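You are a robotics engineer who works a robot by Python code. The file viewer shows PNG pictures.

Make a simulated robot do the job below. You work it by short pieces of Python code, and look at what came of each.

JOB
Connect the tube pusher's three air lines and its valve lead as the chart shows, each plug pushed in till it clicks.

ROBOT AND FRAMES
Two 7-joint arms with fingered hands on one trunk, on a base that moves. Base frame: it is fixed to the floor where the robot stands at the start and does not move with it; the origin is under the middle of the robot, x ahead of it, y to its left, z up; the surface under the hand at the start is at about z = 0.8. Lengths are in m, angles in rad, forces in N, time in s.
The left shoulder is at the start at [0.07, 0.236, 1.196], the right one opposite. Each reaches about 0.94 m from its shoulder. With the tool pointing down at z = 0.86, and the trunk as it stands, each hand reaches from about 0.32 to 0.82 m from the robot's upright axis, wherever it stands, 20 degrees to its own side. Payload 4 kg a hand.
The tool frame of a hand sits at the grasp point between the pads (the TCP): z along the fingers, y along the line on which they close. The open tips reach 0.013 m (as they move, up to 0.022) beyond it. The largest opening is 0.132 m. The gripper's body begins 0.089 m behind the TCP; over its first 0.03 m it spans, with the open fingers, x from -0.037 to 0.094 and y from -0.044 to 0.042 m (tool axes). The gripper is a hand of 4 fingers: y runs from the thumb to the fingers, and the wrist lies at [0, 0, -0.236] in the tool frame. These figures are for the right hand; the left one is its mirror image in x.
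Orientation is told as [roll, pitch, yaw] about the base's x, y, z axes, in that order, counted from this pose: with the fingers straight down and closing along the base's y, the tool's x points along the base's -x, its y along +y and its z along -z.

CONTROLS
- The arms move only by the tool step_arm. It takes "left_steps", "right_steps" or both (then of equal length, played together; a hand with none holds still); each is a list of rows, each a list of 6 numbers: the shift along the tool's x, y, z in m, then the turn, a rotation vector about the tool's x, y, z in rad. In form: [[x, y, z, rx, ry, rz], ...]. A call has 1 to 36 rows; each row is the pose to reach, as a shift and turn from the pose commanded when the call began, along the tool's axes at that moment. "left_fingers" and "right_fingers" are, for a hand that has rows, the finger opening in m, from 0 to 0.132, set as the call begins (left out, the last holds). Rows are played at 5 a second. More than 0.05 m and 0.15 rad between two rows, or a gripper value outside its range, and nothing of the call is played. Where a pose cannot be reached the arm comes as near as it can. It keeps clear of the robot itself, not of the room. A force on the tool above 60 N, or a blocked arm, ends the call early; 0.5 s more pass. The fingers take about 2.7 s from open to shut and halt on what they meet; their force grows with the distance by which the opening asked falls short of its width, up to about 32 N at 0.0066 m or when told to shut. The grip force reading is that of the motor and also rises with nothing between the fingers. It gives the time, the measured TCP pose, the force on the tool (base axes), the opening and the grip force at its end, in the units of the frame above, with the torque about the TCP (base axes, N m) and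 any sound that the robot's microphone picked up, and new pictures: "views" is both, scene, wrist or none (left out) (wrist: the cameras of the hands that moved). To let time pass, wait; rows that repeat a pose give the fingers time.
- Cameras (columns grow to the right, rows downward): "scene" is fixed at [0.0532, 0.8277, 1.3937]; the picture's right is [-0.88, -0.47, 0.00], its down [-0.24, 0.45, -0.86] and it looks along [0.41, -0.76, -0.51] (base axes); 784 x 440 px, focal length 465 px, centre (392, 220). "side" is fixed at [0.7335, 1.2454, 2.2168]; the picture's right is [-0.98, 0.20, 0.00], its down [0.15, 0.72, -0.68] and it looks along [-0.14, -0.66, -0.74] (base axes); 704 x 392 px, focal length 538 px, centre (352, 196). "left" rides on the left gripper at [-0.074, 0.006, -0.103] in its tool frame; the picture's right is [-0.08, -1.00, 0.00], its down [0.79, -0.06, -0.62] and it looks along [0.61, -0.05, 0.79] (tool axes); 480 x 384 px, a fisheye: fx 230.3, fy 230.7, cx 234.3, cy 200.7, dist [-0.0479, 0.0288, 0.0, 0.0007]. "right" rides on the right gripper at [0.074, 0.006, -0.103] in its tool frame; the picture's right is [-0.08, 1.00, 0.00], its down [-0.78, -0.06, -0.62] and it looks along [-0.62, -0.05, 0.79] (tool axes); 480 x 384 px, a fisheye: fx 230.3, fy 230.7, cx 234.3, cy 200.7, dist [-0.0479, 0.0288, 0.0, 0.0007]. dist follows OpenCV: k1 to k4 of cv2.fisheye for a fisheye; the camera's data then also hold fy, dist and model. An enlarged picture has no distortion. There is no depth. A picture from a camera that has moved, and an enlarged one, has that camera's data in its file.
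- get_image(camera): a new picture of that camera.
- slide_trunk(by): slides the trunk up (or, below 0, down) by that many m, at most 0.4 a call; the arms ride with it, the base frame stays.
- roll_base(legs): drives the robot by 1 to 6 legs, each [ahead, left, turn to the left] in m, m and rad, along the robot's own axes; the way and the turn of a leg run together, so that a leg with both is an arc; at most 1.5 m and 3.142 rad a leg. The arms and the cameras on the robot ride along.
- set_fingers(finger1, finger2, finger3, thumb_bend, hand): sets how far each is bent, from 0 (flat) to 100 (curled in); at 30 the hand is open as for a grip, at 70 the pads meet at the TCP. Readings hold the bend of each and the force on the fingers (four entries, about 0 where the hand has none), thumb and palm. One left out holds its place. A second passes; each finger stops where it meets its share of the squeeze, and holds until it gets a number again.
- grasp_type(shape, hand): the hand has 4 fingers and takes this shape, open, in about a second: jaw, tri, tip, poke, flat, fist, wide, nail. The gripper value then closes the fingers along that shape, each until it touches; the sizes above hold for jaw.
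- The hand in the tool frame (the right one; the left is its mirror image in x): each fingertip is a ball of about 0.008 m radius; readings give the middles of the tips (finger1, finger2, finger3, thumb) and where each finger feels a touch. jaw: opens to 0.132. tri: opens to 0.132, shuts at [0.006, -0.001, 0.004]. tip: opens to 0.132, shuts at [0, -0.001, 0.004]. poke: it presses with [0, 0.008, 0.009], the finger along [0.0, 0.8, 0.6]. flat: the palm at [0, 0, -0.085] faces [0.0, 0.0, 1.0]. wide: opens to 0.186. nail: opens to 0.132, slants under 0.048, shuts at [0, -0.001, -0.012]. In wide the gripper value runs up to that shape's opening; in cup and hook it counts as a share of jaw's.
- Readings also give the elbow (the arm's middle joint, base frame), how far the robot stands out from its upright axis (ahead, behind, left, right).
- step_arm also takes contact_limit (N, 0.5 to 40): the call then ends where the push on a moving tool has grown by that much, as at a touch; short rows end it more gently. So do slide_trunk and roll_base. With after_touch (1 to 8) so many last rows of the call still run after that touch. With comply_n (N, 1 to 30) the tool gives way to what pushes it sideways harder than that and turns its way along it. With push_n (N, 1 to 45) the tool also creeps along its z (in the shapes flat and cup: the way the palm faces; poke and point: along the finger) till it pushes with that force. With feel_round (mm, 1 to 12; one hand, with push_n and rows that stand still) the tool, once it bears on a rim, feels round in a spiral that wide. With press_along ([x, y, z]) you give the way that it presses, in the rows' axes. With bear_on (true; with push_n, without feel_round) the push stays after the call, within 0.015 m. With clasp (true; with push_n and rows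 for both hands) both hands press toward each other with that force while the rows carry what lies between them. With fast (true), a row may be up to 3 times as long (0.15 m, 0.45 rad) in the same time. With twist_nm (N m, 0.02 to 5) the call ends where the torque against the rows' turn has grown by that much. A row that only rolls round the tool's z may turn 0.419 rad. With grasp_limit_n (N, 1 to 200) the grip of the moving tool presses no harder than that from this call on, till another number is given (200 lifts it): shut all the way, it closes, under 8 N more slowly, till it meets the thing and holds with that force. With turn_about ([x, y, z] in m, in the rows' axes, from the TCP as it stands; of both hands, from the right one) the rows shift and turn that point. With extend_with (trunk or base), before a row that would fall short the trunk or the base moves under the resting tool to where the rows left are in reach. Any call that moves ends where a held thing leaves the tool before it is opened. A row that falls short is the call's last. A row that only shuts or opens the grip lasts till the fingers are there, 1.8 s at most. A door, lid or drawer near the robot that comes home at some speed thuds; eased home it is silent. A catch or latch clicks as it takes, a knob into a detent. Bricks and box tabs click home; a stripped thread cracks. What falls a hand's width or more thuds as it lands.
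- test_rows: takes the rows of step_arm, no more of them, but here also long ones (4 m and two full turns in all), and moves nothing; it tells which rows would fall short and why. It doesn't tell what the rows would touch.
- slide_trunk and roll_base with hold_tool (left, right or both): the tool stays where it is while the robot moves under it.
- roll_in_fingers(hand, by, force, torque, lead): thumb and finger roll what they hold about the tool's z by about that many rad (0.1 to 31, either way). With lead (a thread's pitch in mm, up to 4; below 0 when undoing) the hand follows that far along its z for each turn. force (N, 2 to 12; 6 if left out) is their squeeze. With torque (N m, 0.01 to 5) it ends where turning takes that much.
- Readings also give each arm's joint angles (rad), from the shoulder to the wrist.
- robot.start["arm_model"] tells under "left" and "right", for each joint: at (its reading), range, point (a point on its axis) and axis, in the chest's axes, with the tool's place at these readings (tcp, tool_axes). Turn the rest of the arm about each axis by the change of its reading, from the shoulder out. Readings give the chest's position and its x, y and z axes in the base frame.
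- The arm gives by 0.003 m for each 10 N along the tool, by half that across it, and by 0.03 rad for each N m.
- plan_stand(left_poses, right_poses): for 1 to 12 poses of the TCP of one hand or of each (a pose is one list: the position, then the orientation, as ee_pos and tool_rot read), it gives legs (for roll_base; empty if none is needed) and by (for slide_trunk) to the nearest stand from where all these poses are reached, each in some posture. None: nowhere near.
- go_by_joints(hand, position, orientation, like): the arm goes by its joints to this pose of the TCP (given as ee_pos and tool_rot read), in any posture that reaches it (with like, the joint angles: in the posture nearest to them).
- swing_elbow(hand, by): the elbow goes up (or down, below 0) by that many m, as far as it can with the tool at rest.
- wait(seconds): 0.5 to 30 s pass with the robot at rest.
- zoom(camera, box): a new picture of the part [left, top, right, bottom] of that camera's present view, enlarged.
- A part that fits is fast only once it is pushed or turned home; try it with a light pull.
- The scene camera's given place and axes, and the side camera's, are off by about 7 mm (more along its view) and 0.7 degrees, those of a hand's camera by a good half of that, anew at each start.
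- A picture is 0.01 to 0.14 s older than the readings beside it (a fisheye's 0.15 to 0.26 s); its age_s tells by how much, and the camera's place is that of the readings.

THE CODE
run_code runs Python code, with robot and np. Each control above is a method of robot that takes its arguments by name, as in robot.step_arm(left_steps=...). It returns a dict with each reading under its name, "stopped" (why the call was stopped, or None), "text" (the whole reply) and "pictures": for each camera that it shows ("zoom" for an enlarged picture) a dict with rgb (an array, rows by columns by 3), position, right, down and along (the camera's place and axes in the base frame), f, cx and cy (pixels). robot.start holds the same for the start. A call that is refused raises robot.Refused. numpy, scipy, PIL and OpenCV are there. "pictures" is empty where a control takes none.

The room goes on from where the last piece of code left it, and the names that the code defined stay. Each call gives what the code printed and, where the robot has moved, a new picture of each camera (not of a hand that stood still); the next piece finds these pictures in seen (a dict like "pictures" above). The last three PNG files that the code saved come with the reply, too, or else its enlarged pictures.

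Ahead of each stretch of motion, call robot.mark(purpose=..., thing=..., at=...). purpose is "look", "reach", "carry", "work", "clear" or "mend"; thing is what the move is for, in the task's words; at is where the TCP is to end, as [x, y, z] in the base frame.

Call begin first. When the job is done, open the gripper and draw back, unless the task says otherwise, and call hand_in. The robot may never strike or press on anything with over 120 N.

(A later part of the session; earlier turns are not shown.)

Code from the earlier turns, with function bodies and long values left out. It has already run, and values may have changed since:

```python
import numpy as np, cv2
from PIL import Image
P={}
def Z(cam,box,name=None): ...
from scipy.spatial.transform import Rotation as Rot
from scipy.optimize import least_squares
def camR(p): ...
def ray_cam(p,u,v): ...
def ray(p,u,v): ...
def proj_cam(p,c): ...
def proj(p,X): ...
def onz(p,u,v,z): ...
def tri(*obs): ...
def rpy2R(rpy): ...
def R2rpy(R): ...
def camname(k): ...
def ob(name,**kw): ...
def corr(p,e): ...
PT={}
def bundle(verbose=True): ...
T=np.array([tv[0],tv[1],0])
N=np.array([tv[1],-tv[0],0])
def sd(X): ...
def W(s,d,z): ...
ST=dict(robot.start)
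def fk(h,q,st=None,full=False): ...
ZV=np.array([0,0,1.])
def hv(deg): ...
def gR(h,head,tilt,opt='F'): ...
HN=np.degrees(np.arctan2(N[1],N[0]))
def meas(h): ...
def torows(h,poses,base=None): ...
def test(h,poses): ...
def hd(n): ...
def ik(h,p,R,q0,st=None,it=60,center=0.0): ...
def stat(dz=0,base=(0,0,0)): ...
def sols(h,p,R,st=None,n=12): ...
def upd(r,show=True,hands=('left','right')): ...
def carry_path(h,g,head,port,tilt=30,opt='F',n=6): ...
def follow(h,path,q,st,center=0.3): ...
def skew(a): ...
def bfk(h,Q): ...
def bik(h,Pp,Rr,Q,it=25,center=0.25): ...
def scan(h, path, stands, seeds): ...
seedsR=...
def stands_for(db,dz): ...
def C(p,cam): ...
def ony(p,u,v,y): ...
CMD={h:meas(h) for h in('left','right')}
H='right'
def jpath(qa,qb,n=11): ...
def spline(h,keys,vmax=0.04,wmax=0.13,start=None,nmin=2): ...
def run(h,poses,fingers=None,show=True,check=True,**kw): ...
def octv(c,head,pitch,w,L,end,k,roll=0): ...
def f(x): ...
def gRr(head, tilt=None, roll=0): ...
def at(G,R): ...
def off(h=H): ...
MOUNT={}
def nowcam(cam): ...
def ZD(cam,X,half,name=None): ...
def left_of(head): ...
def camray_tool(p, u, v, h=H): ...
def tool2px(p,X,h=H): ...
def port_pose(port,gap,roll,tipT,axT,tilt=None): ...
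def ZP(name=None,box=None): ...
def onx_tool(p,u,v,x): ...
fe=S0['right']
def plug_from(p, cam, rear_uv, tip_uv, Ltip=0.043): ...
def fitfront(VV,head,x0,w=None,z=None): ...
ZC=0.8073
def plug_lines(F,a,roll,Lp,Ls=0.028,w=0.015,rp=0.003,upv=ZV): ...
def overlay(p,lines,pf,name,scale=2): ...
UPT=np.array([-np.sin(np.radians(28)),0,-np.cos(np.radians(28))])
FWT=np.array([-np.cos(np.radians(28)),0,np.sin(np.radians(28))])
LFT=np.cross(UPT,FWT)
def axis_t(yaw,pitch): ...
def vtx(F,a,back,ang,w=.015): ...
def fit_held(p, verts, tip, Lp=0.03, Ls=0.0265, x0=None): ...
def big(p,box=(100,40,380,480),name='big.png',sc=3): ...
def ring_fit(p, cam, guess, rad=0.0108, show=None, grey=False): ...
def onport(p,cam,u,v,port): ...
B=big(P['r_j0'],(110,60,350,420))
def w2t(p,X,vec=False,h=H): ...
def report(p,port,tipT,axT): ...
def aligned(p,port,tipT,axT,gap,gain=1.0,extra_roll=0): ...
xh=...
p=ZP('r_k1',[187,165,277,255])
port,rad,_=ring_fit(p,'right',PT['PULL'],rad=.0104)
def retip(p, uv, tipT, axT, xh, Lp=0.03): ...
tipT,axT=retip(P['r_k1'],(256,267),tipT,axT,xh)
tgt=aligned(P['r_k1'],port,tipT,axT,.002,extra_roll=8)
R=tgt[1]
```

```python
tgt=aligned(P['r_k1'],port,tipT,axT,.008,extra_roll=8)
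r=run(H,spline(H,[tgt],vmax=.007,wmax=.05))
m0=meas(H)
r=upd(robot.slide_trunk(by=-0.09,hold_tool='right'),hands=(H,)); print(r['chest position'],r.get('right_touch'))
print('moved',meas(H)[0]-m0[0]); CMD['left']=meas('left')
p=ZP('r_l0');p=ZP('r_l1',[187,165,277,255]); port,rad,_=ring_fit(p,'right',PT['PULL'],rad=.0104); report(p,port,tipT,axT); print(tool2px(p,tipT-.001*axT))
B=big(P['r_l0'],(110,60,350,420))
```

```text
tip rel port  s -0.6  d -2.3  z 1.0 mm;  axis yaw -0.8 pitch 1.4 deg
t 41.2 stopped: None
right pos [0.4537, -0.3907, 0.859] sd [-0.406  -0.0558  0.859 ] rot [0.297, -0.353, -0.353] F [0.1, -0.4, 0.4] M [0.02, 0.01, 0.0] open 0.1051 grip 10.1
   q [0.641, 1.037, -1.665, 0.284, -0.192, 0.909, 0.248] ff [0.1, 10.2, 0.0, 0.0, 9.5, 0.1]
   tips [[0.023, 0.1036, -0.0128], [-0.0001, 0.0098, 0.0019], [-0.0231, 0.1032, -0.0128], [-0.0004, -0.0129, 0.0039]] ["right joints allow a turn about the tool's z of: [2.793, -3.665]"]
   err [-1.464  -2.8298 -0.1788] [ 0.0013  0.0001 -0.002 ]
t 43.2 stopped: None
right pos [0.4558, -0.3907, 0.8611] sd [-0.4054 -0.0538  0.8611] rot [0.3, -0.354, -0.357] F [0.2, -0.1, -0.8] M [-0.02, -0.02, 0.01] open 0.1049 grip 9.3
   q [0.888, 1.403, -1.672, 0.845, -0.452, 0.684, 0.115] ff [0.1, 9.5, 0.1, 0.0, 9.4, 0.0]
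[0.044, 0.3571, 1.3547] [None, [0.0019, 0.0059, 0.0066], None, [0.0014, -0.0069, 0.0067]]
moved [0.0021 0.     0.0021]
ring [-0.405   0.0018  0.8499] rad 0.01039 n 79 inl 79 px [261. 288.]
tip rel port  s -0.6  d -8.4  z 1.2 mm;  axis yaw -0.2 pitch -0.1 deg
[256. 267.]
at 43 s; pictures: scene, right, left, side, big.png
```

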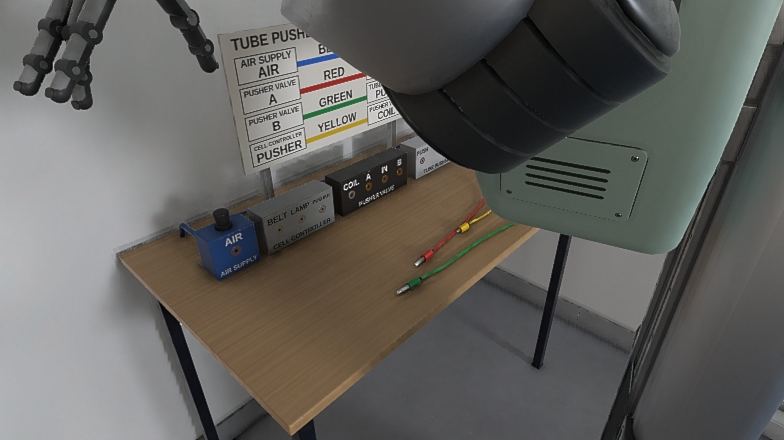

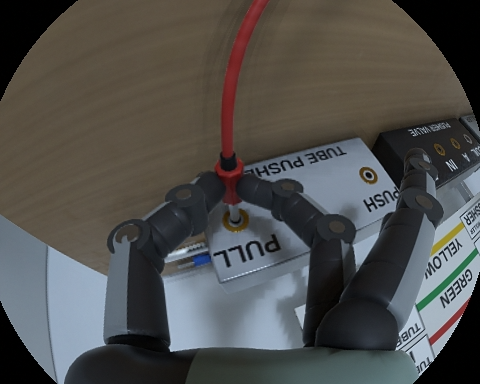

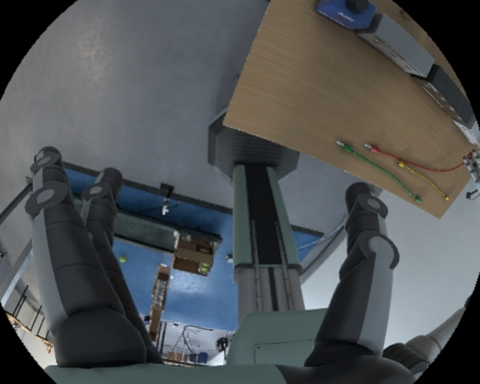

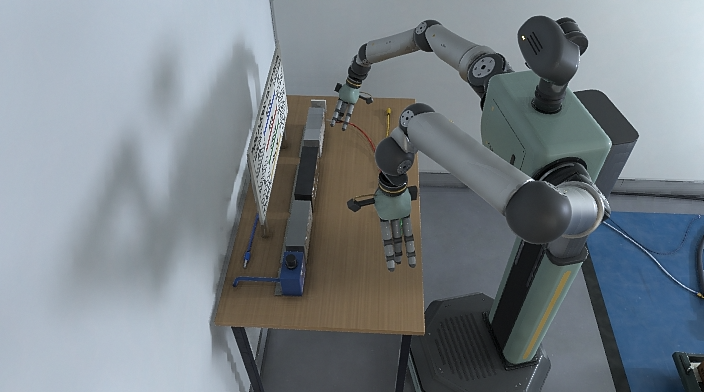

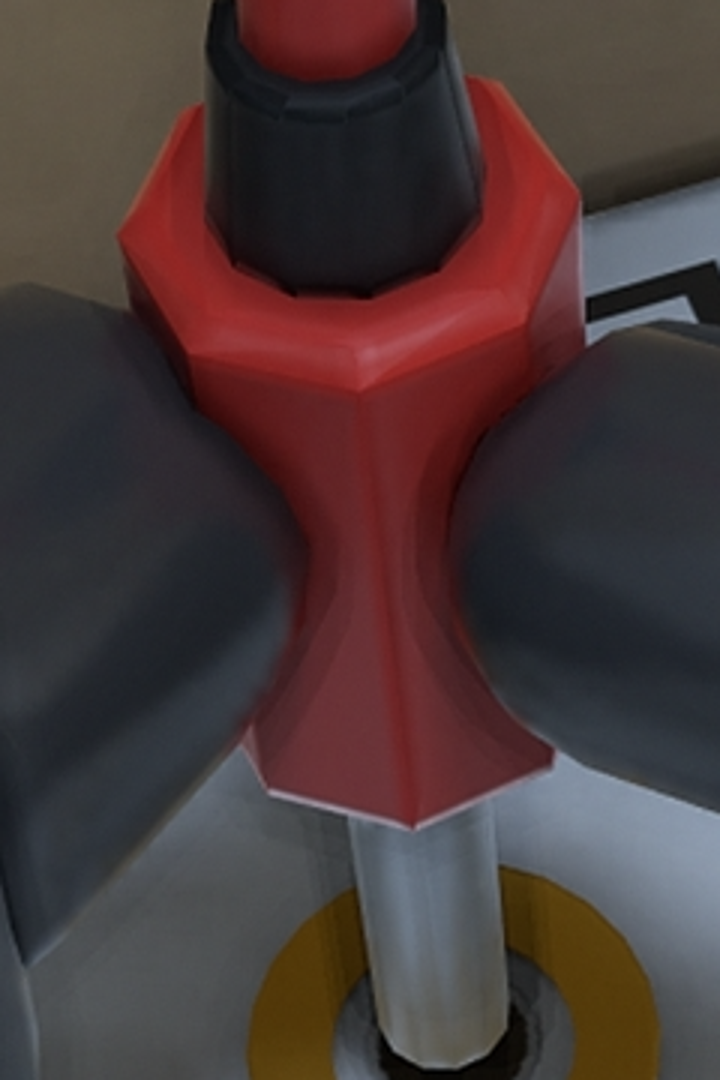

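```python
CMD[H]=meas(H)
xh,tipT,axT=fit_held(P['r_l0'],[(1,0,B(360,393)),(1,-45,B(188,354)),(1,-90,B(118,235)),(1,-135,B(193,106)),(1,45,B(527,326)),(1,90,B(580,195)),(1,135,B(498,82)),(0,0,B(415,829)),(0,-45,B(270,793)),(0,45,B(554,765))],B(442,1007))
tgt=aligned(P['r_l1'],port-.0003*ZV,tipT,axT,.005)
rows=[tgt]+[(tgt[0]+N*x,tgt[1]) for x in(.003,.006,.010,.015,.020,.025,.030,.034,.037)]
r=run(H,rows,contact_limit=9); print(r.get('right_touch'))
p=ZP('r_m0');p=ZP('r_m1',[187,165,277,255]); print(tool2px(p,tipT-.001*axT)); print('depth',(meas(H)[0]-tgt[0])@N-.005)
```

```text
front [-0.0139 -0.0016  0.0146] rel pinch fwd/left/up mm [17.3 -0.3 -2.8] yaw,pitch,roll [-0.5 10.2  1.8] res [ 0.3  0.5  0.3  0.2  0.1 -0.1 -3.2  1.3 -0.   0.1  1.1  0.1  2.   0.2 -0.5 -1.5 -0.8 -2.2 -0.2 -0.6  0.9  1.9]
tip rel port  s -0.8  d -8.0  z 3.1 mm;  axis yaw -0.9 pitch 3.1 deg
t 45.0 stopped: stopped in row 7 (right hand): the held thing left the tool; the commanded pose is now the measured one
right pos [0.4691, -0.394, 0.8603] sd [-0.4052 -0.0401  0.8603] rot [0.298, -0.303, -0.339] F [0.1, -0.1, 0.7] M [0.03, 0.0, -0.02] open 0.101 grip 0.1
   q [0.991, 1.271, -1.759, 0.623, -0.593, 0.784, 0.024] ff [0.1, 0.0, 0.0, 0.0, 0.0, 0.0]
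   tips [[0.023, 0.1036, -0.0128], [0.0001, 0.0035, -0.0016], [-0.0231, 0.1032, -0.0128], [-0.0005, -0.009, 0.0023]] ["right joints allow a turn about the tool's z of: [3.316, -3.665]", 'stopped in row 7 (right hand): the held thing left the tool; the commanded pose is now the measured one']
   err [-25.8158   7.0448  -0.2814] [ 0.0019 -0.0033  0.0019]
None
[258.3773 277.9076]
depth 0.005240989655709567
at 45 s; pictures: scene, right, side, 135_zoom.png, 136_zoom.png
```

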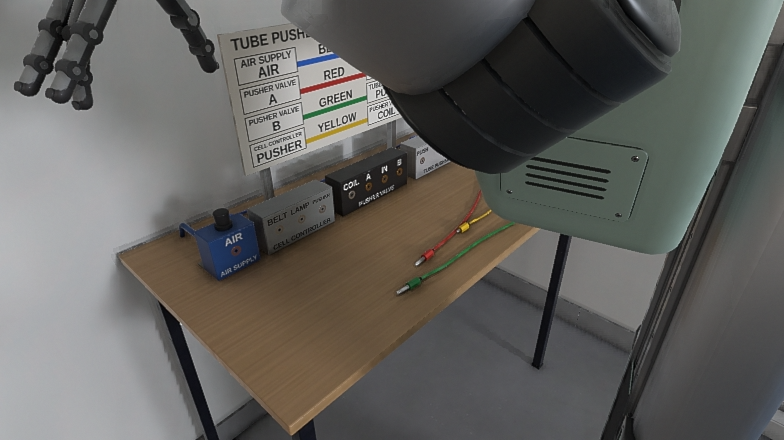

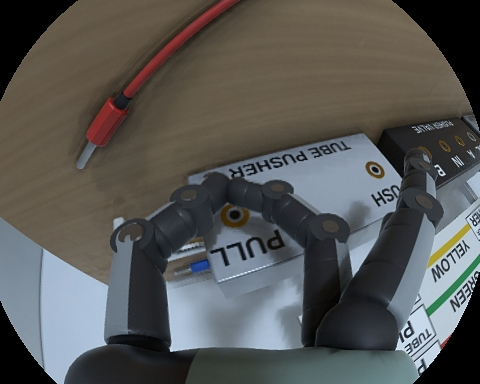

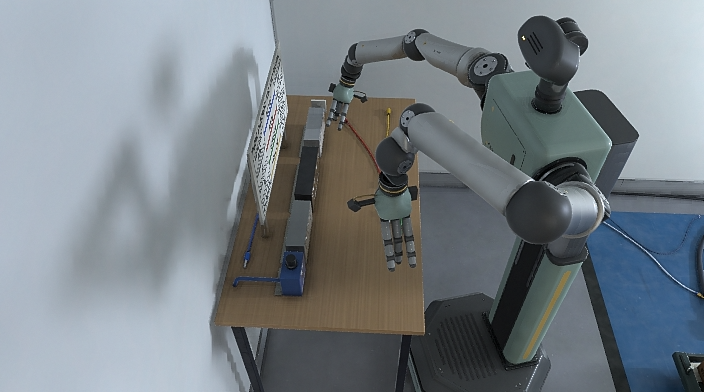

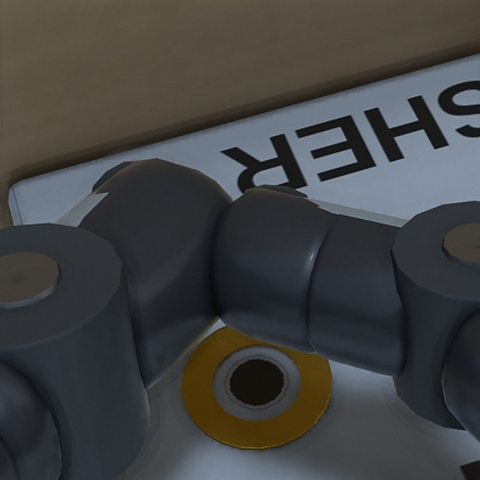

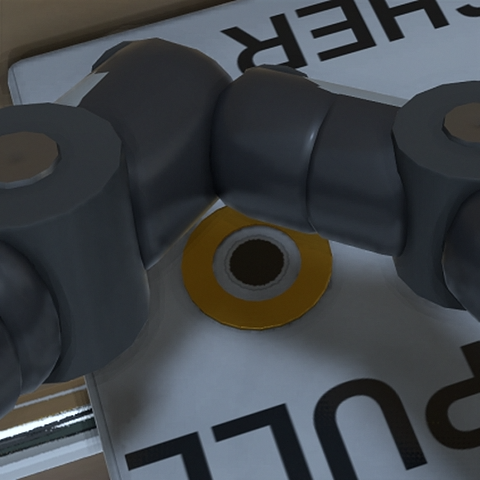

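```python
g=onz(C(seen['right'],'right'),107,122,ZC); print(g,sd(g))
ZD('right',g,42,'r_n1'); ZD('side',g,25,'sd_n1')
print(plug_from(seen['right'],'right',(127,97),(81,164),Ltip=.03))
for nm,uv,x in[('nail thumb IP',(142,202),.0125),('thumb MCP',(93,245),.0125),('DIP',(317,191),.0105)]: print(nm,onx_tool(fe,*uv,x))
B=big(P['r_f1'],(0,170,480,330),'nail.png',3)
```

```text
[ 0.422  -0.4448  0.8073] [-0.4664 -0.0726  0.8073]
r_n1 f 728.5 expected at [275.3 274.7]
sd_n1 f 4221.9 expected at [348.6 195. ]
(array([ 0.4259, -0.4541,  0.8073]), np.float64(-70.85762639167812), np.float64(0.06098281913208428))
nail thumb IP [ 0.0125 -0.042  -0.0223]
thumb MCP [ 0.0125 -0.0575 -0.0498]
DIP [ 0.0105  0.0398 -0.0193]
at 45 s; pictures: nail.png
```

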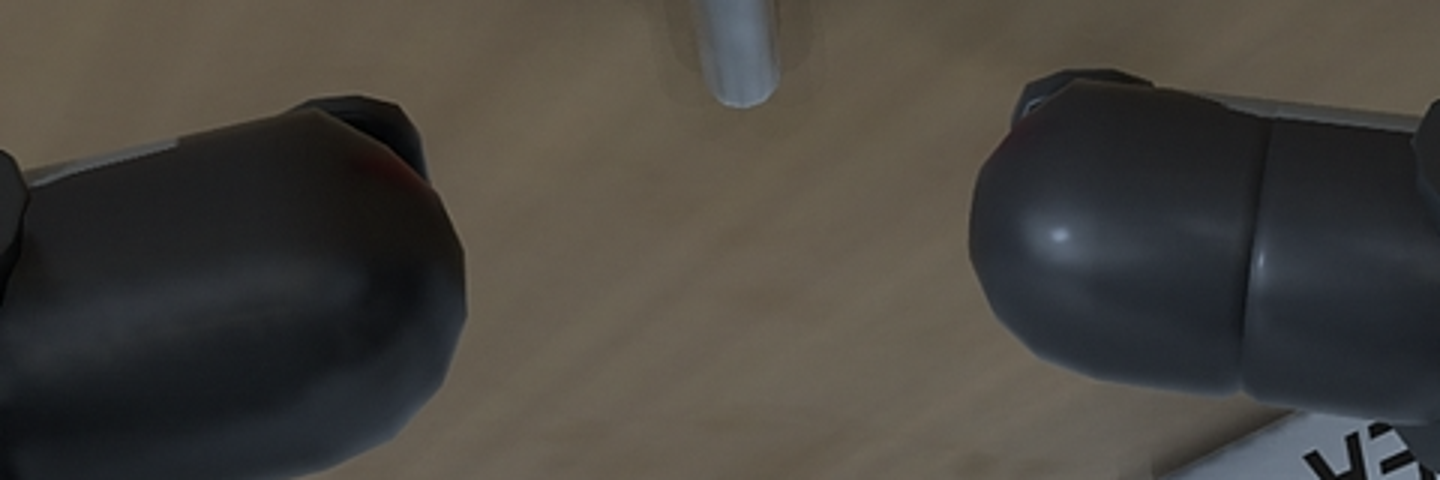

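```python
Z('side',[300,85,440,225],'sd_n2')
ZD('scene',W(-.08,-.26,.81),45,'sc_n2')
Image.fromarray(P['r_n1']['rgb']).resize((960,960),Image.BICUBIC).save('big.png')
Image.fromarray(P['sc_n2']['rgb']).save('a.png'); Image.fromarray(P['sd_n2']['rgb']).save('b.png')
seedsF=seedsR+[[-.6,2.2,.4,1.8,-1,0,j] for j in(-2,0)]+[[1.6,.3,-2.3,1.8,-1.2,0,j] for j in(-1,1)]+[[.9,1.3,-1.7,1,-1,.5,j] for j in(-2.5,-1)]
g=W(-.466,-.073,.808)
for by,dz in[(.36,.16),(.36,.25),(.26,.2),(.26,.25),(.16,.25),(.16,.16),(.0,.16)]:
  o=[]
  for tl in(15,25):
    path=[(g,gR(H,-71,tl,'F')),(g+[0,0,.04],gR(H,-71,tl,'F'))]+[(W(-.44+.035*u,-.08,.855),gR(H,-71+(HN+71)*u,tl,'F')) for u in(.33,.66,1)]+[(W(-.405,-.015,.855),gR(H,HN,tl,'F'))]
    M,Qs=scan(H,path,[(.043,by,0,dz)],seedsF); o.append((round(M[0],2),Qs[0,0].round(1),Qs[-1,0].round(1)))
  print(by,dz,o)
```

```text
sd_n2 2.80 times; it has an f, cx and cy of its own {'position': array([0.7335, 1.2454, 2.2168]), 'right': array([-0.9792,  0.2028,  0.    ]), 'down': array([ 0.1492,  0.7201, -0.6776]), 'along': array([-0.1374, -0.6636, -0.7354]), 'f': 1507.8, 'cx': 301.6, 'cy': 310.8, 'age_s': 0.09}
sc_n2 f 2272.0 expected at [390.7 218.7]
0.36 0.16 [(np.float64(0.5), array([ 0.3,  0.6,  0.9,  0.9, -0.1, -1.2,  1.9]), array([ 0.4,  0.6,  1. ,  0.9, -0.5, -1.4,  1.2])), (np.float64(0.59), array([ 0.2,  0.5,  0.9,  1.1, -0. , -1.1,  1.9]), array([ 0.4,  0.5,  1.2,  1. , -0.6, -1.3,  1.2]))]
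0.36 0.25 [(np.float64(-1.0), array([ 0.5,  0.7, -2.5,  0. ,  0.1,  0.8, -1.2]), array([ 0.7,  0.9, -2.5,  0. ,  0.4,  0.8, -2. ])), (np.float64(0.56), array([ 0.3,  0.5,  0.9,  0.6,  0.1, -0.8,  1.7]), array([ 0.4,  0.6,  1.1,  0.6, -0.5, -1. ,  1.1]))]
0.26 0.2 [(np.float64(0.49), array([ 0.1,  0.3,  0.9,  1.2,  0. , -1.3,  1.9]), array([ 0.3,  0.3,  1. ,  1.2, -0.4, -1.4,  1.2])), (np.float64(0.45), array([ 0.1,  0.2,  0.8,  1.3,  0.1, -1.1,  1.9]), array([ 0.3,  0.2,  1.2,  1.3, -0.6, -1.3,  1.2]))]
0.26 0.25 [(np.float64(0.58), array([ 0.2,  0.3,  0.8,  1. ,  0. , -1.1,  1.9]), array([ 0.3,  0.3,  1. ,  1.1, -0.4, -1.3,  1.3])), (np.float64(0.5), array([ 0.1,  0.2,  0.8,  1.1,  0.1, -1. ,  1.9]), array([ 0.2,  0.3,  1.1,  1.1, -0.6, -1.1,  1.3]))]
0.16 0.25 [(np.float64(0.22), array([ 0.7,  1.2, -1.6,  1.3, -0.6, -0.3, -1.8]), array([ 1. ,  1.3, -1.8,  1.4, -0.5, -0.1, -2.8])), (np.float64(0.15), array([ 0.7,  1.2, -1.6,  1.4, -0.6, -0.6, -1.8]), array([ 0.9,  1.3, -1.9,  1.5, -0.2, -0.3, -2.8]))]
0.16 0.16 [(np.float64(0.22), array([ 0.9,  1.4, -1.6,  1.6, -0.8, -0.4, -1.8]), array([ 0.9,  1.4, -1.4,  1.6, -0.8, -0.2, -2.8])), (np.float64(0.18), array([ 0.9,  1.4, -1.6,  1.7, -0.8, -0.6, -1.7]), array([ 0.6,  1.5, -1.3,  1.7, -0.5, -0.3, -2.8]))]
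0.0 0.16 [(np.float64(0.3), array([ 1. ,  1.2, -1.6,  1.9, -1. , -0.6, -1.3]), array([ 1. ,  1.3, -1.5,  1.9, -0.9, -0.5, -2.4])), (np.float64(0.18), array([ 1. ,  1.1, -1.7,  1.9, -1.2, -0.8, -1.2]), array([ 0.9,  1.3, -1.6,  2. , -0.6, -0.7, -2.5]))]
at 45 s; pictures: big.png, a.png, b.png
```

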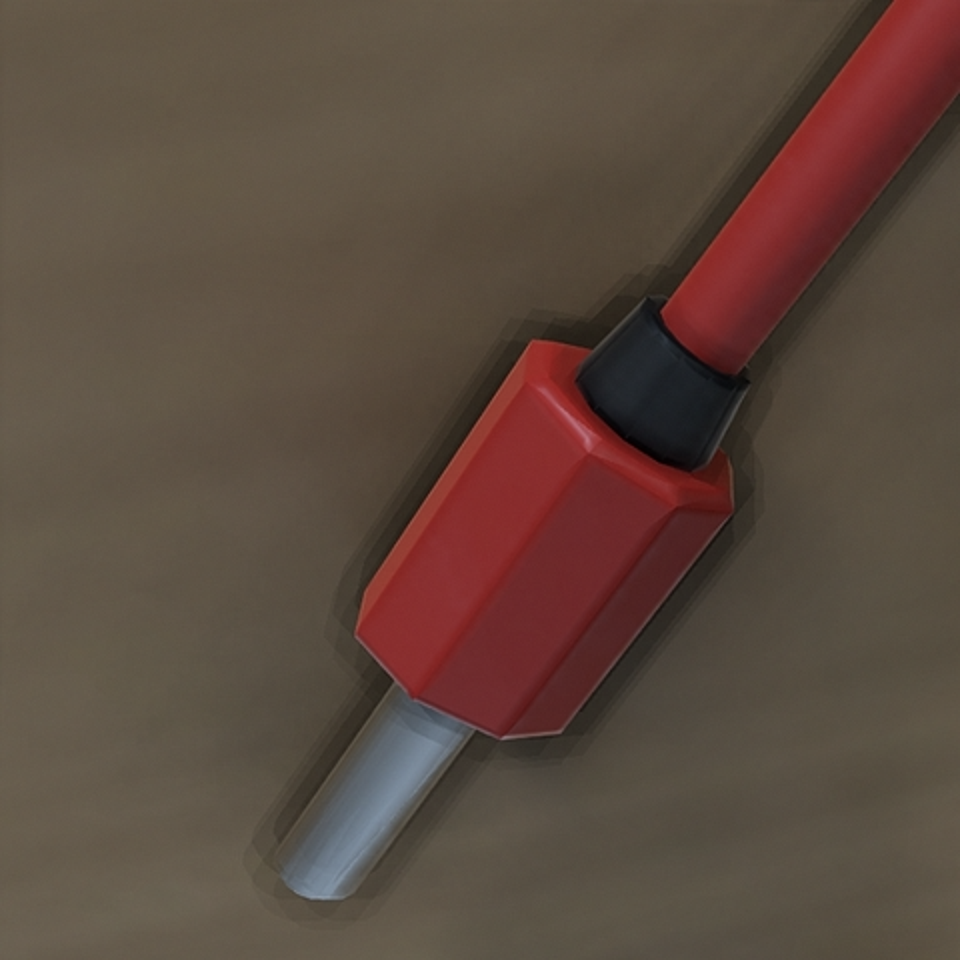

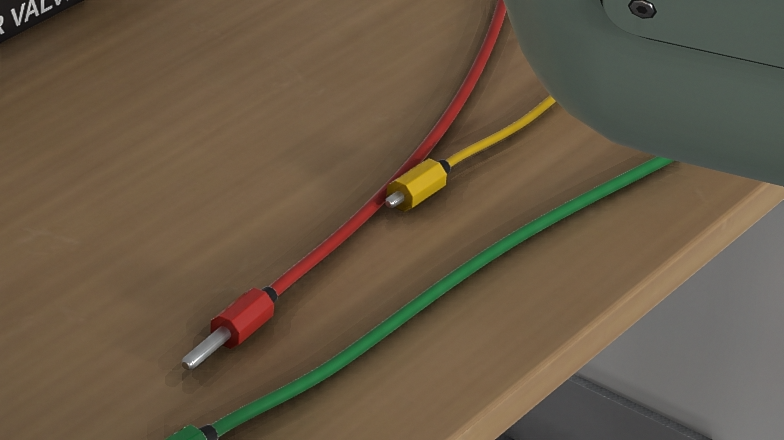

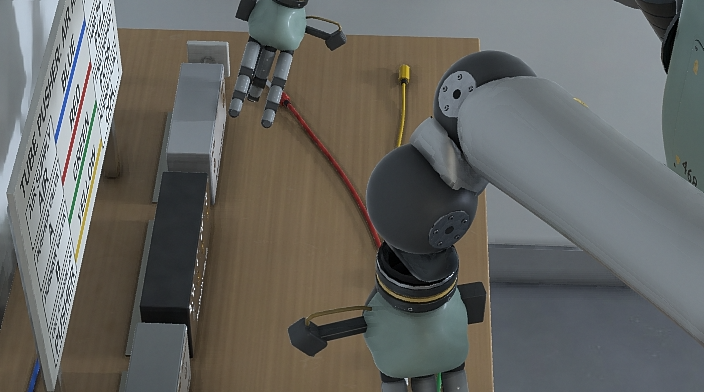

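```python
def fit_table(p,cam,verts,tip,guess,head,Lp=.030,Ls=.0265,zs=0.0007):
    q=C(p,cam)
    def f(x):
        a=hv(x[3]); o=[proj(q,octv(x[:3]-b*Ls*a,x[3],0,.015,0,1,k,x[4]))-uv for b,k,uv in verts]
        if tip is not None: o.append(proj(q,x[:3]+(Lp-.001)*a)-tip)
        return np.r_[np.ravel(o),(x[2]-ZC)/zs,x[4]/.1]
    s=least_squares(f,np.r_[guess,head,0],x_scale=[1e-3]*3+[1,.02]); print('front',s.x[:3],sd(s.x[:3]),'head %.1f roll %.1f'%(s.x[3],np.degrees(s.x[4])),'res',s.fun.round(1)); return s.x[:3],s.x[3]
h2=lambda u,v:np.array([u/2,v/2])
FR,hR=fit_table(P['r_n1'],'right',[(0,-1,h2(413,698)),(0,0,h2(501,739)),(0,1,h2(562,733)),(0,-2,h2(356,636)),(1,-1,h2(588,455)),(1,0,h2(676,508)),(1,1,h2(733,512)),(1,-2,h2(527,378))],h2(320,872),W(-.475,-.066,ZC),-71)
PN=np.array([0,-0.0015,-0.012])
def gF(head,tilt,roll=0): return Rot.from_rotvec(-hv(head)*np.radians(roll)).as_matrix()@gR('right',head,tilt,'F')
def atn(G,R): return (np.array(G)-R@PN,R)
CMD[H]=meas(H)
for tl in(22,):
    G=FR-.017*hv(hR); G[2]=.811
    keys=[atn(W(-.42,-.13,.90),gR(H,0,10,'R')),atn(W(-.44,-.14,.92),gR(H,55,0,'R')),atn(G+[0,0,.05],gF(hR,tl,2)),atn(G,gF(hR,tl,2)),atn(G+[0,0,.04],gF(hR,tl,2)),atn(W(-.405,-.07,.854),gF(HN,tl,5)),atn(W(-.405,-.015,.854),gF(HN,tl,5))]
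    test(H,keys)
```

```text
front [ 0.4265 -0.4573  0.8076] [-0.4773 -0.0651  0.8076] head -70.1 roll -0.8 res [ 1.2 -0.7  0.8 -1.   0.9 -0.6  1.1 -1.6 -0.5 -0.9 -0.7 -0.2 -0.2  0.6 -0.7  1.9 -2.   2.5  0.5 -0.1]
right every row is in reach
right fingertips at the last pose, as now bent (base frame): [[0.488, -0.506, 0.872], [0.497, -0.406, 0.843], [0.446, -0.497, 0.855], [0.501, -0.396, 0.839]]
at 45 s; pictures: scene, side
```

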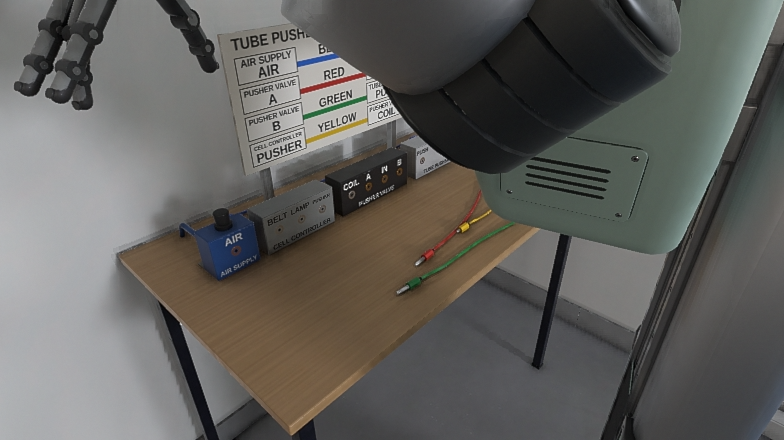

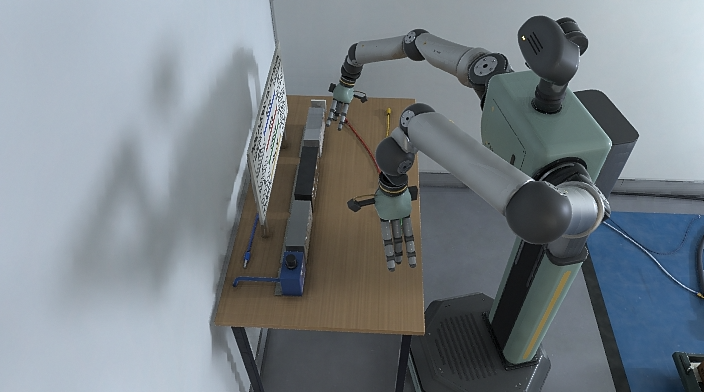

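```python
TN=22
G=FR-.016*hv(hR); G[2]=.811; Rg=gF(hR,TN,2)
robot.mark(purpose='mend',thing='red air line plug that slipped out',at=[float(x) for x in G])
upd(robot.grasp_type(shape='nail',hand='right'),False)
keys=[atn(W(-.42,-.095,.875),gRr(5,12,8)),atn(W(-.44,-.11,.88),gR(H,58,0,'R')),atn(G+[0,0,.022],Rg)]
path=spline(H,keys,vmax=.03,wmax=.13); print(len(path))
for p,R in path[::3]: print(sd(p).round(3),[sd(p+R@np.array(x)).round(3) for x in([.094,0,-.1],[0,.11,-.01],[0,-.07,-.04])])
r=run(H,path,fingers=0.026); print(r['right_bend'])
p=ZP('r_o1',[177,135,287,245]); print('pinch px',tool2px(p,PN),'G px',proj(C(p,'right'),G))
```

```text
19
[-0.407 -0.05   0.861] [array([-0.432, -0.169,  0.926]), array([-0.304, -0.06 ,  0.898]), array([-0.485, -0.058,  0.88 ])]
[-0.417 -0.095  0.864] [array([-0.468, -0.196,  0.942]), array([-0.317, -0.137,  0.888]), array([-0.489, -0.075,  0.894])]
[-0.425 -0.108  0.866] [array([-0.502, -0.181,  0.953]), array([-0.347, -0.184,  0.882]), array([-0.481, -0.062,  0.902])]
[-0.436 -0.112  0.868] [array([-0.525, -0.151,  0.965]), array([-0.392, -0.212,  0.879]), array([-0.466, -0.048,  0.907])]
[-0.447 -0.107  0.863] [array([-0.529, -0.113,  0.973]), array([-0.441, -0.217,  0.87 ]), array([-0.445, -0.038,  0.905])]
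[-0.459 -0.091  0.843] [array([-0.52 , -0.072,  0.964]), array([-0.492, -0.196,  0.851]), array([-0.426, -0.029,  0.882])]
[-0.469 -0.073  0.822] [array([-0.507, -0.041,  0.95 ]), array([-0.528, -0.165,  0.835]), array([-0.416, -0.023,  0.857])]
t 50.2 stopped: None
right pos [0.4208, -0.4471, 0.8184] sd [-0.4689 -0.0732  0.8184] rot [0.038, 0.384, 1.929] F [0.5, -0.7, -0.1] M [0.0, -0.01, 0.02] open 0.0274 grip 0.1
   q [1.257, 1.293, -2.185, 0.984, -0.572, 0.014, -2.004] ff [0.1, 0.0, 0.1, 0.0, 0.0, 0.1]
   tips [[0.023, 0.1013, -0.0098], [-0.0005, 0.0214, -0.0104], [-0.0229, 0.1011, -0.0101], [-0.0004, -0.0232, -0.0115]] ["right joints allow a turn about the tool's z of: [5.411, -1.047]"]
   err [ 0.02    0.0213 -3.5329] [-0.0004  0.0002 -0.0039]
[2.0, 67.0, 2.0, 51.0]
pinch px [233.8173 302.7084] G px [236.1064 256.5956]
at 50 s; pictures: scene, right, side, 147_zoom.png
```

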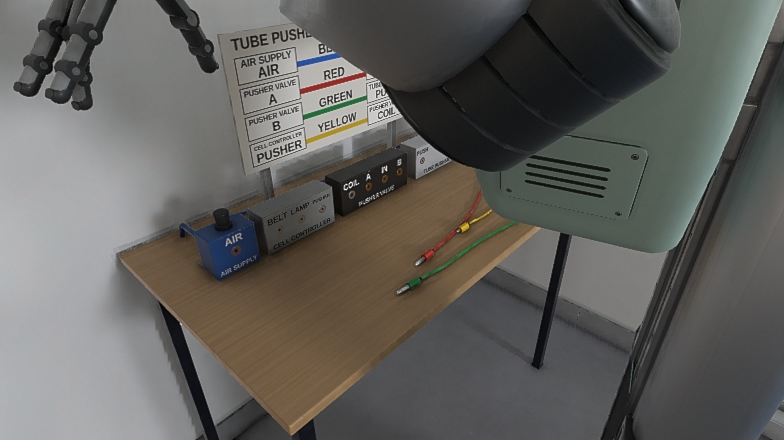

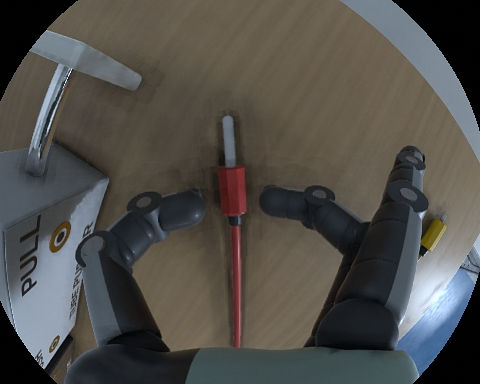

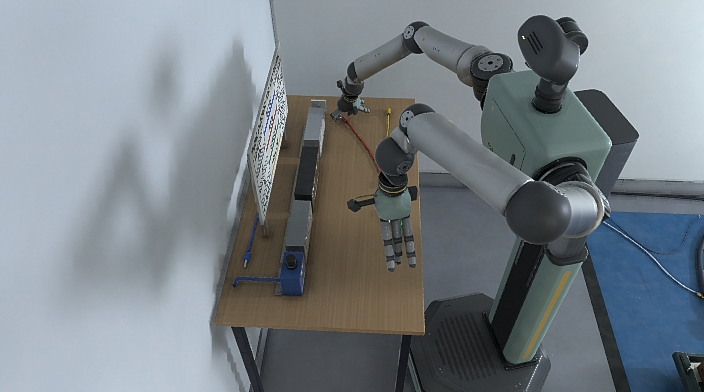

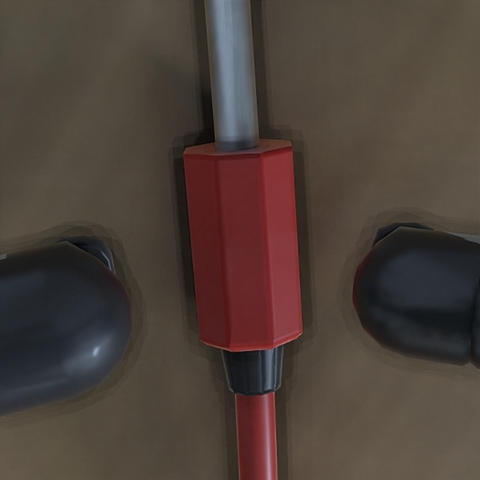

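```python
FR2,h2_=fit_table(P['r_o1'],'right',[(0,0,(216,156)),(0,-1,(263,153)),(0,1,(184,155)),(0,-2,(292,148)),(1,0,(229,347)),(1,-1,(273,344)),(1,1,(200,339)),(1,-2,(302,333))],None,FR,hR)
def picpose(p,h=H):
    R=camR(p)@MOUNT[h][1].T; return np.array(p['position'])-R@MOUNT[h][0],R
def rel(p,pose):
    # command that takes the tool from where this picture has it to the given pose
    pp,RR=picpose(p); p0,R0_=CMD[H]; return (p0+(pose[0]-pp),pose[1]@RR.T@R0_)
hR=h2_; G=FR2-.016*hv(hR); G[2]=FR2[2]+.004; Rg=gF(hR,TN,2)
print(picpose(P['r_o1'])[0],atn(G,Rg)[0])
rows=[rel(P['r_o1'],atn(G+[0,0,z],Rg)) for z in(.012,.007,.004,.002,0,-.002,-.004,-.006)]
r=run(H,rows,contact_limit=4); print(r.get('right_touch'))
pp,RR=meas(H); print('tip z',[(pp+RR@np.array(t)).round(4) for t in ST['right_fingertips']])
FBOX=[187,150,277,240]
p=ZP('r_p1',FBOX)
```

```text
front [ 0.4247 -0.4566  0.808 ] [-0.4771 -0.0669  0.808 ] head -70.6 roll -1.1 res [-0.4  1.3 -0.4  1.2 -0.3 -0.2  1.5 -0.3  0.1 -0.3  0.5 -0.2 -1.5 -0.4  0.5 -1.3  1.  -0.2]
[ 0.4206 -0.4462  0.8193] [ 0.4191 -0.4464  0.8009]
t 52.6 stopped: stopped in row 8 (right hand): the force on the tool changed by as much as was asked; the commanded pose now lies on the row's line, as far along as the tool got
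right pos [0.4207, -0.4474, 0.7991] sd [-0.4692 -0.0732  0.7991] rot [0.04, 0.384, 1.929] F [-0.1, 0.2, 0.6] M [-0.01, 0.05, -0.02] open 0.0268 grip 0.1
   q [1.175, 1.237, -2.183, 0.911, -0.518, 0.052, -1.963] ff [0.0, 0.0, 0.7, 0.0, 0.0, 0.1]
   tips [[0.023, 0.1013, -0.0098], [-0.0005, 0.0214, -0.0104], [-0.0228, 0.1047, -0.0131], [0.0001, -0.0226, -0.013]] ["right joints allow a turn about the tool's z of: [6.283, -1.222]", "stopped in row 8 (right hand): the force on the tool changed by as much as was asked; the commanded pose now lies on the row's line, as far along as the tool got"]
   err [ 1.4072 -0.0865  1.5654] [0.0009 0.0044 0.0035]
[None, None, [-0.0258, 0.1025, -0.0066], None]
tip z [array([ 0.3319, -0.4979,  0.8206]), array([ 0.3994, -0.4504,  0.8093]), array([ 0.3135, -0.458 ,  0.8066]), array([ 0.4408, -0.4351,  0.8103])]
at 53 s; pictures: scene, right, side, 151_zoom.png
```

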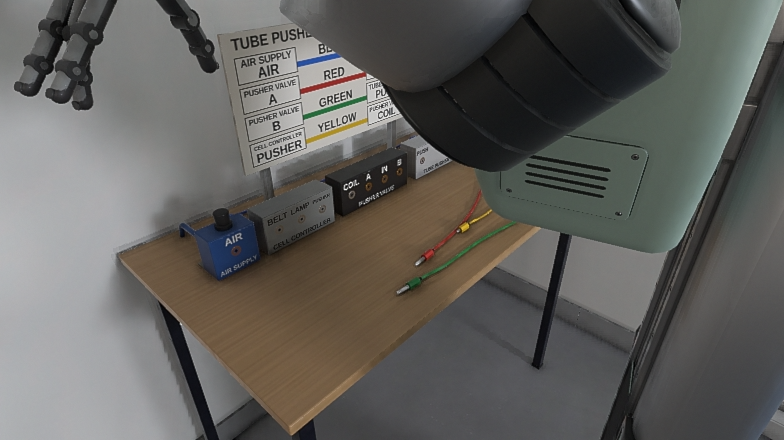

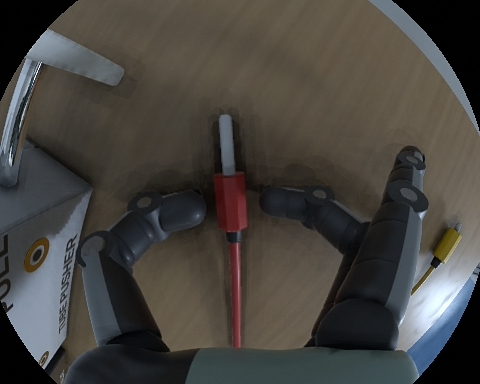

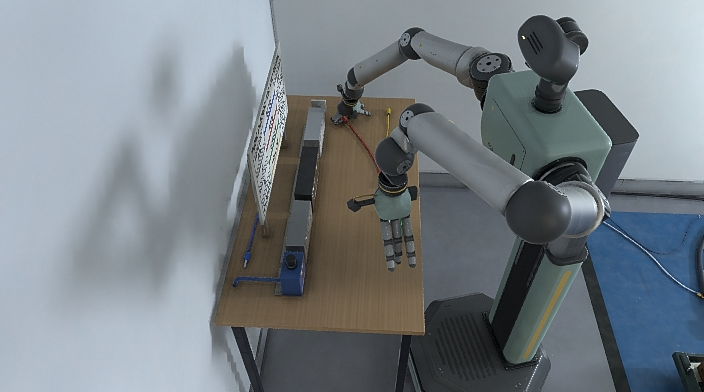

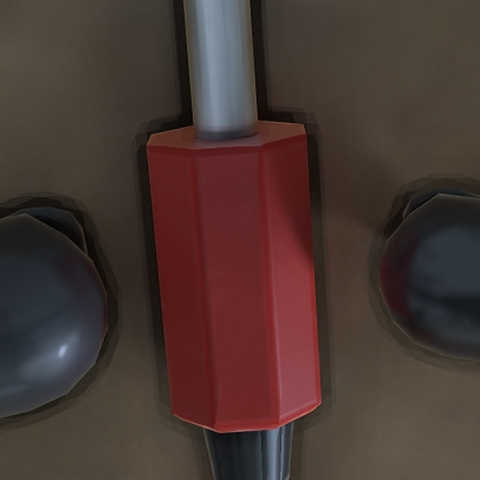

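```python
p,R=CMD[H]
r=run(H,[(p+[0,0,-.0005],R)],fingers=0.0,grasp_limit_n=8); print(r.get('right_touch'),r['right_bend'])
p=ZP('r_p2',FBOX)
```

```text
t 54.3 stopped: None
right pos [0.4179, -0.4472, 0.8005] sd [-0.4697 -0.076   0.8005] rot [0.046, 0.382, 1.931] F [-0.8, 0.5, 2.4] M [-0.04, 0.27, 0.01] open 0.0109 grip 7.8
   q [1.176, 1.237, -2.185, 0.911, -0.524, 0.051, -1.965] ff [0.1, 5.8, 2.7, 0.0, 5.8, 0.0]
   tips [[0.0232, 0.0899, -0.0013], [0.0002, 0.0117, -0.0115], [-0.0226, 0.1017, -0.0112], [-0.0001, -0.0158, -0.0119]] ["right joints allow a turn about the tool's z of: [6.283, -1.222]"]
   err [-2.8  0.2  1.9] [-0.0001  0.0059 -0.0002]
[None, [0.0004, 0.0055, -0.0121], [-0.0257, 0.1014, -0.0064], [-0.0001, -0.0084, -0.0128]] [14.0, 73.0, 2.0, 55.0]
at 54 s; pictures: scene, right, side, 155_zoom.png
```

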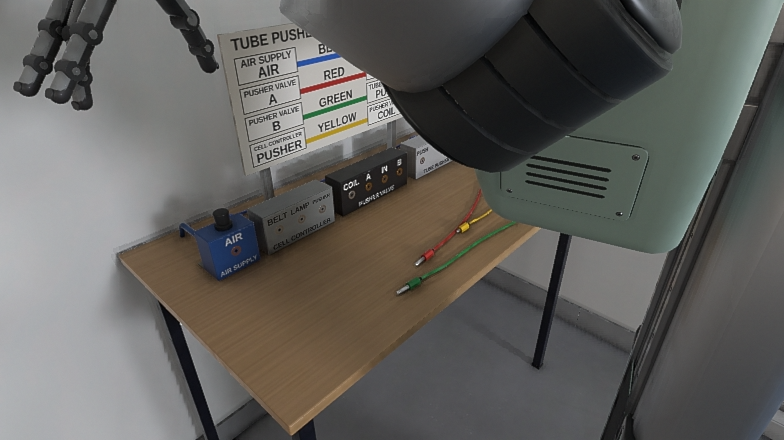

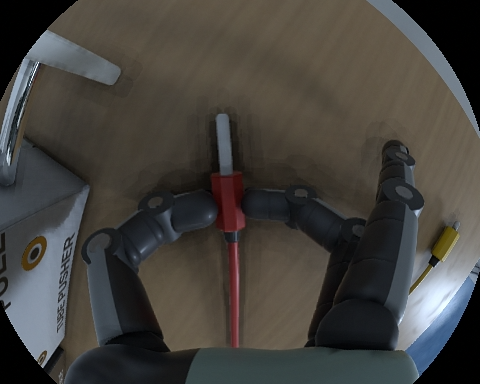

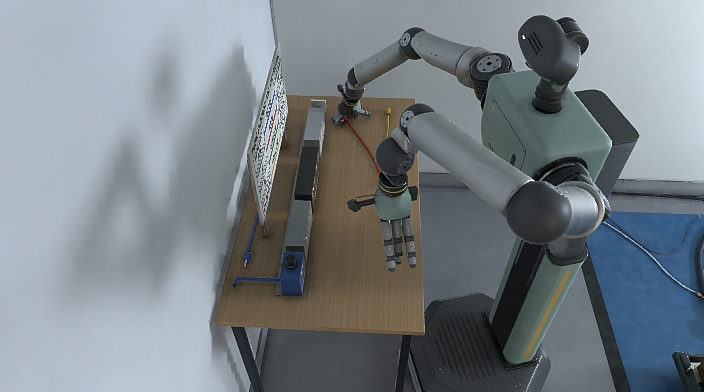

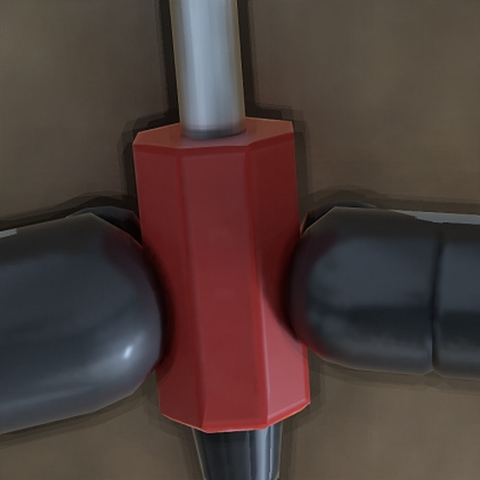

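```python
pl=[tri((C(P['r_ports'],'right'),u,v),(C(P['sc_box2'],'scene'),a,b)) for (u,v),(a,b) in []]
print('plate',[ (sd(x[0]).round(4),x[1].round(4)) for x in [tri((C(P['r2'],'right'),110,168),(C(P['sc_box2'],'scene'),649,67)),tri((C(P['r2'],'right'),125,239),(C(P['sc_box2'],'scene'),594,53))]])
p,R=CMD[H]
robot.mark(purpose='carry',thing='red air line plug to TUBE PUSHER PULL',at=[float(x) for x in PT['PULL']-.07*N])
r=run(H,[(p+[0,0,z],R) for z in(.005,.012,.02)],fingers=0.0,grasp_limit_n=200); print(r.get('right_touch'),r['right_bend'])
a=ZP('r_q1',FBOX)
r=upd(robot.set_fingers(finger1=0,finger3=0,hand='right'),hands=(H,)); print(r['right_fingertips'],r['right_bend'],r.get('right_touch'))
b=ZP('r_q2',FBOX)
Image.fromarray(np.hstack([P['r_p2']['rgb'],a['rgb'],b['rgb']])).save('cmp.png')
```

```text
plate [(array([-0.4974,  0.002 ,  0.8825]), array([0.0005, 0.0005])), (array([-0.5016,  0.0621,  0.879 ]), array([0.0001, 0.0001]))]
t 55.4 stopped: None
right pos [0.4198, -0.4464, 0.8193] sd [-0.4685 -0.0743  0.8193] rot [0.036, 0.385, 1.928] F [-1.3, 0.4, -0.5] M [-0.02, -0.01, 0.01] open 0.0087 grip 14.1
   q [1.192, 1.302, -2.087, 0.977, -0.59, -0.002, -2.035] ff [0.1, 13.1, 0.1, 0.1, 13.2, 0.0]
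   tips [[0.0226, 0.075, 0.0051], [0.0002, 0.0117, -0.0115], [-0.0236, 0.0862, 0.0009], [-0.0006, -0.0155, -0.0131]] ["right joints allow a turn about the tool's z of: [5.411, -1.047]"]
   err [-0.9  1.   0.7] [ 0.0004 -0.0038  0.0005]
[None, [0.001, 0.0056, -0.0103], None, [-0.0004, -0.0084, -0.0112]] [29.0, 73.0, 18.0, 56.0]
t 56.4 stopped: None
right pos [0.4196, -0.4467, 0.819] sd [-0.4688 -0.0744  0.819 ] rot [0.036, 0.385, 1.928] F [0.3, 0.6, -0.9] M [-0.05, 0.0, -0.04] open 0.1055 grip 13.2
   q [1.192, 1.302, -2.087, 0.976, -0.59, -0.002, -2.035] ff [0.1, 13.2, 0.0, 0.1, 13.2, 0.0]
[[0.023, 0.1031, -0.0128], [0.0002, 0.0117, -0.0115], [-0.0235, 0.1037, -0.0131], [-0.0006, -0.0155, -0.0131]] [1.0, 73.0, 0.0, 56.0] [None, [0.0002, 0.006, -0.0099], None, [-0.0003, -0.0091, -0.0117]]
at 56 s; pictures: scene, right, side, cmp.png
```

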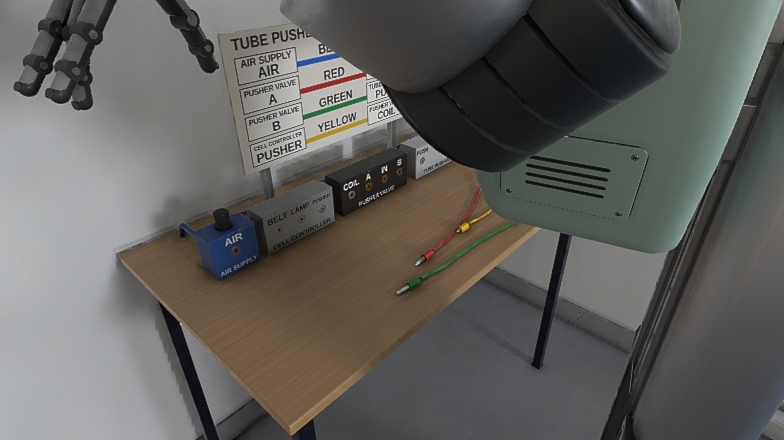

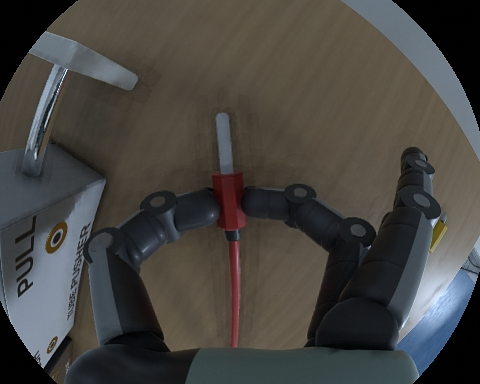

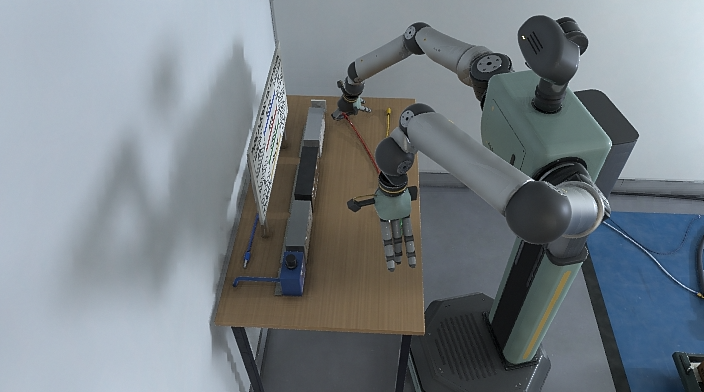

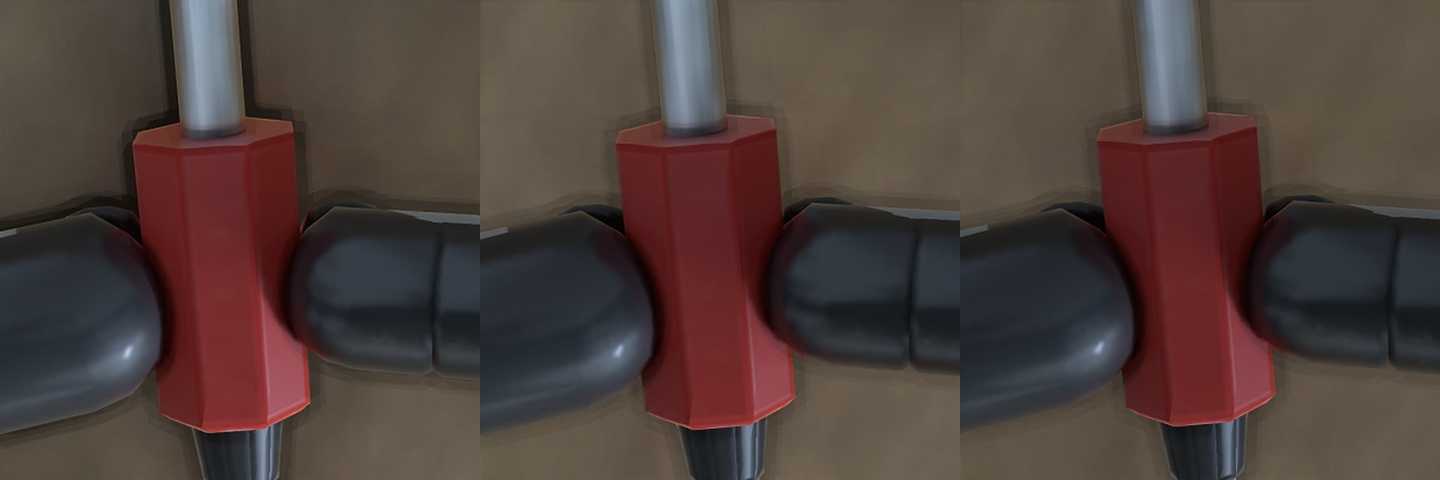

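```python
def setgrip(opt,tilt):
    global UPT,FWT,LFT,OPT
    R=gR(H,0,tilt,opt); FWT=R.T@np.array([1.,0,0]); UPT=R.T@ZV; LFT=np.cross(UPT,FWT); OPT=opt
setgrip('F',TN); PINCH=PN.copy()
# angles: from the top toward the plug's left
xh,tipT,axT=fit_held(P['r_q2'],[(0,22.5,(186,153)),(0,-22.5,(252,149)),(0,67.5,(138,142)),(0,-67.5,(297,127)),(1,22.5,(211,423)),(1,-22.5,(267,420)),(1,67.5,(166,409)),(1,-67.5,(315,396))],None)
def port_pose(port,gap,roll,tipT,axT,tilt):
    R=gF(HN,tilt,roll) if OPT=='F' else gRr(HN,tilt,roll)
    a=R@axT; v=np.cross(a,N); R=Rot.from_rotvec(v/np.linalg.norm(v)*np.arcsin(np.linalg.norm(v))).as_matrix()@R
    return (port-gap*N-R@tipT,R)
end=port_pose(PT['PULL'],.020,20,tipT,axT,TN)
keys=[atn(W(-.44,-.088,.850),gF(-48,TN,9)),end]
path=spline(H,keys,vmax=.015,wmax=.09); print(len(path))
for p,R in path[::2]: print(sd(p+R@tipT).round(3),sd(p+R@np.array([0,-.06,-.05])).round(3))
test(H,path+[(end[0]+.052*N,end[1])])
q,e,m=ik(H,end[0]+.052*N,end[1],ST['right_joint angles'],stat(.25,(.043,.36,0)),center=.3); print(q,e,m)
```

```text
front [ 0.0139 -0.0017 -0.0056] rel pinch fwd/left/up mm [15.3  0.2 -0.7] yaw,pitch,roll [ 0.   2.6 -3.1] res [-3.  -1.6  1.2 -2.9 -1.4  2.6  2.5  5.3 -3.2  0.3  5.8 -1.7 -2.1 -1.7  0.2 -0.3]
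12
[-0.498 -0.049  0.833] [-0.414 -0.037  0.865]
[-0.482 -0.051  0.844] [-0.397 -0.052  0.873]
[-0.465 -0.05   0.851] [-0.379 -0.065  0.876]
[-0.446 -0.045  0.852] [-0.364 -0.075  0.873]
[-0.427 -0.035  0.852] [-0.35  -0.079  0.87 ]
[-0.409 -0.022  0.851] [-0.339 -0.077  0.867]
right every row is in reach
right fingertips at the last pose, as now bent (base frame): [[0.492, -0.498, 0.896], [0.493, -0.413, 0.856], [0.449, -0.493, 0.882], [0.499, -0.388, 0.849]]
[ 1.0312  1.0414 -2.1809  0.7781 -0.316   0.001  -2.8064] 4.58589539557293e-07 0.19558103831659412
at 56 s; pictures: scene, side
```

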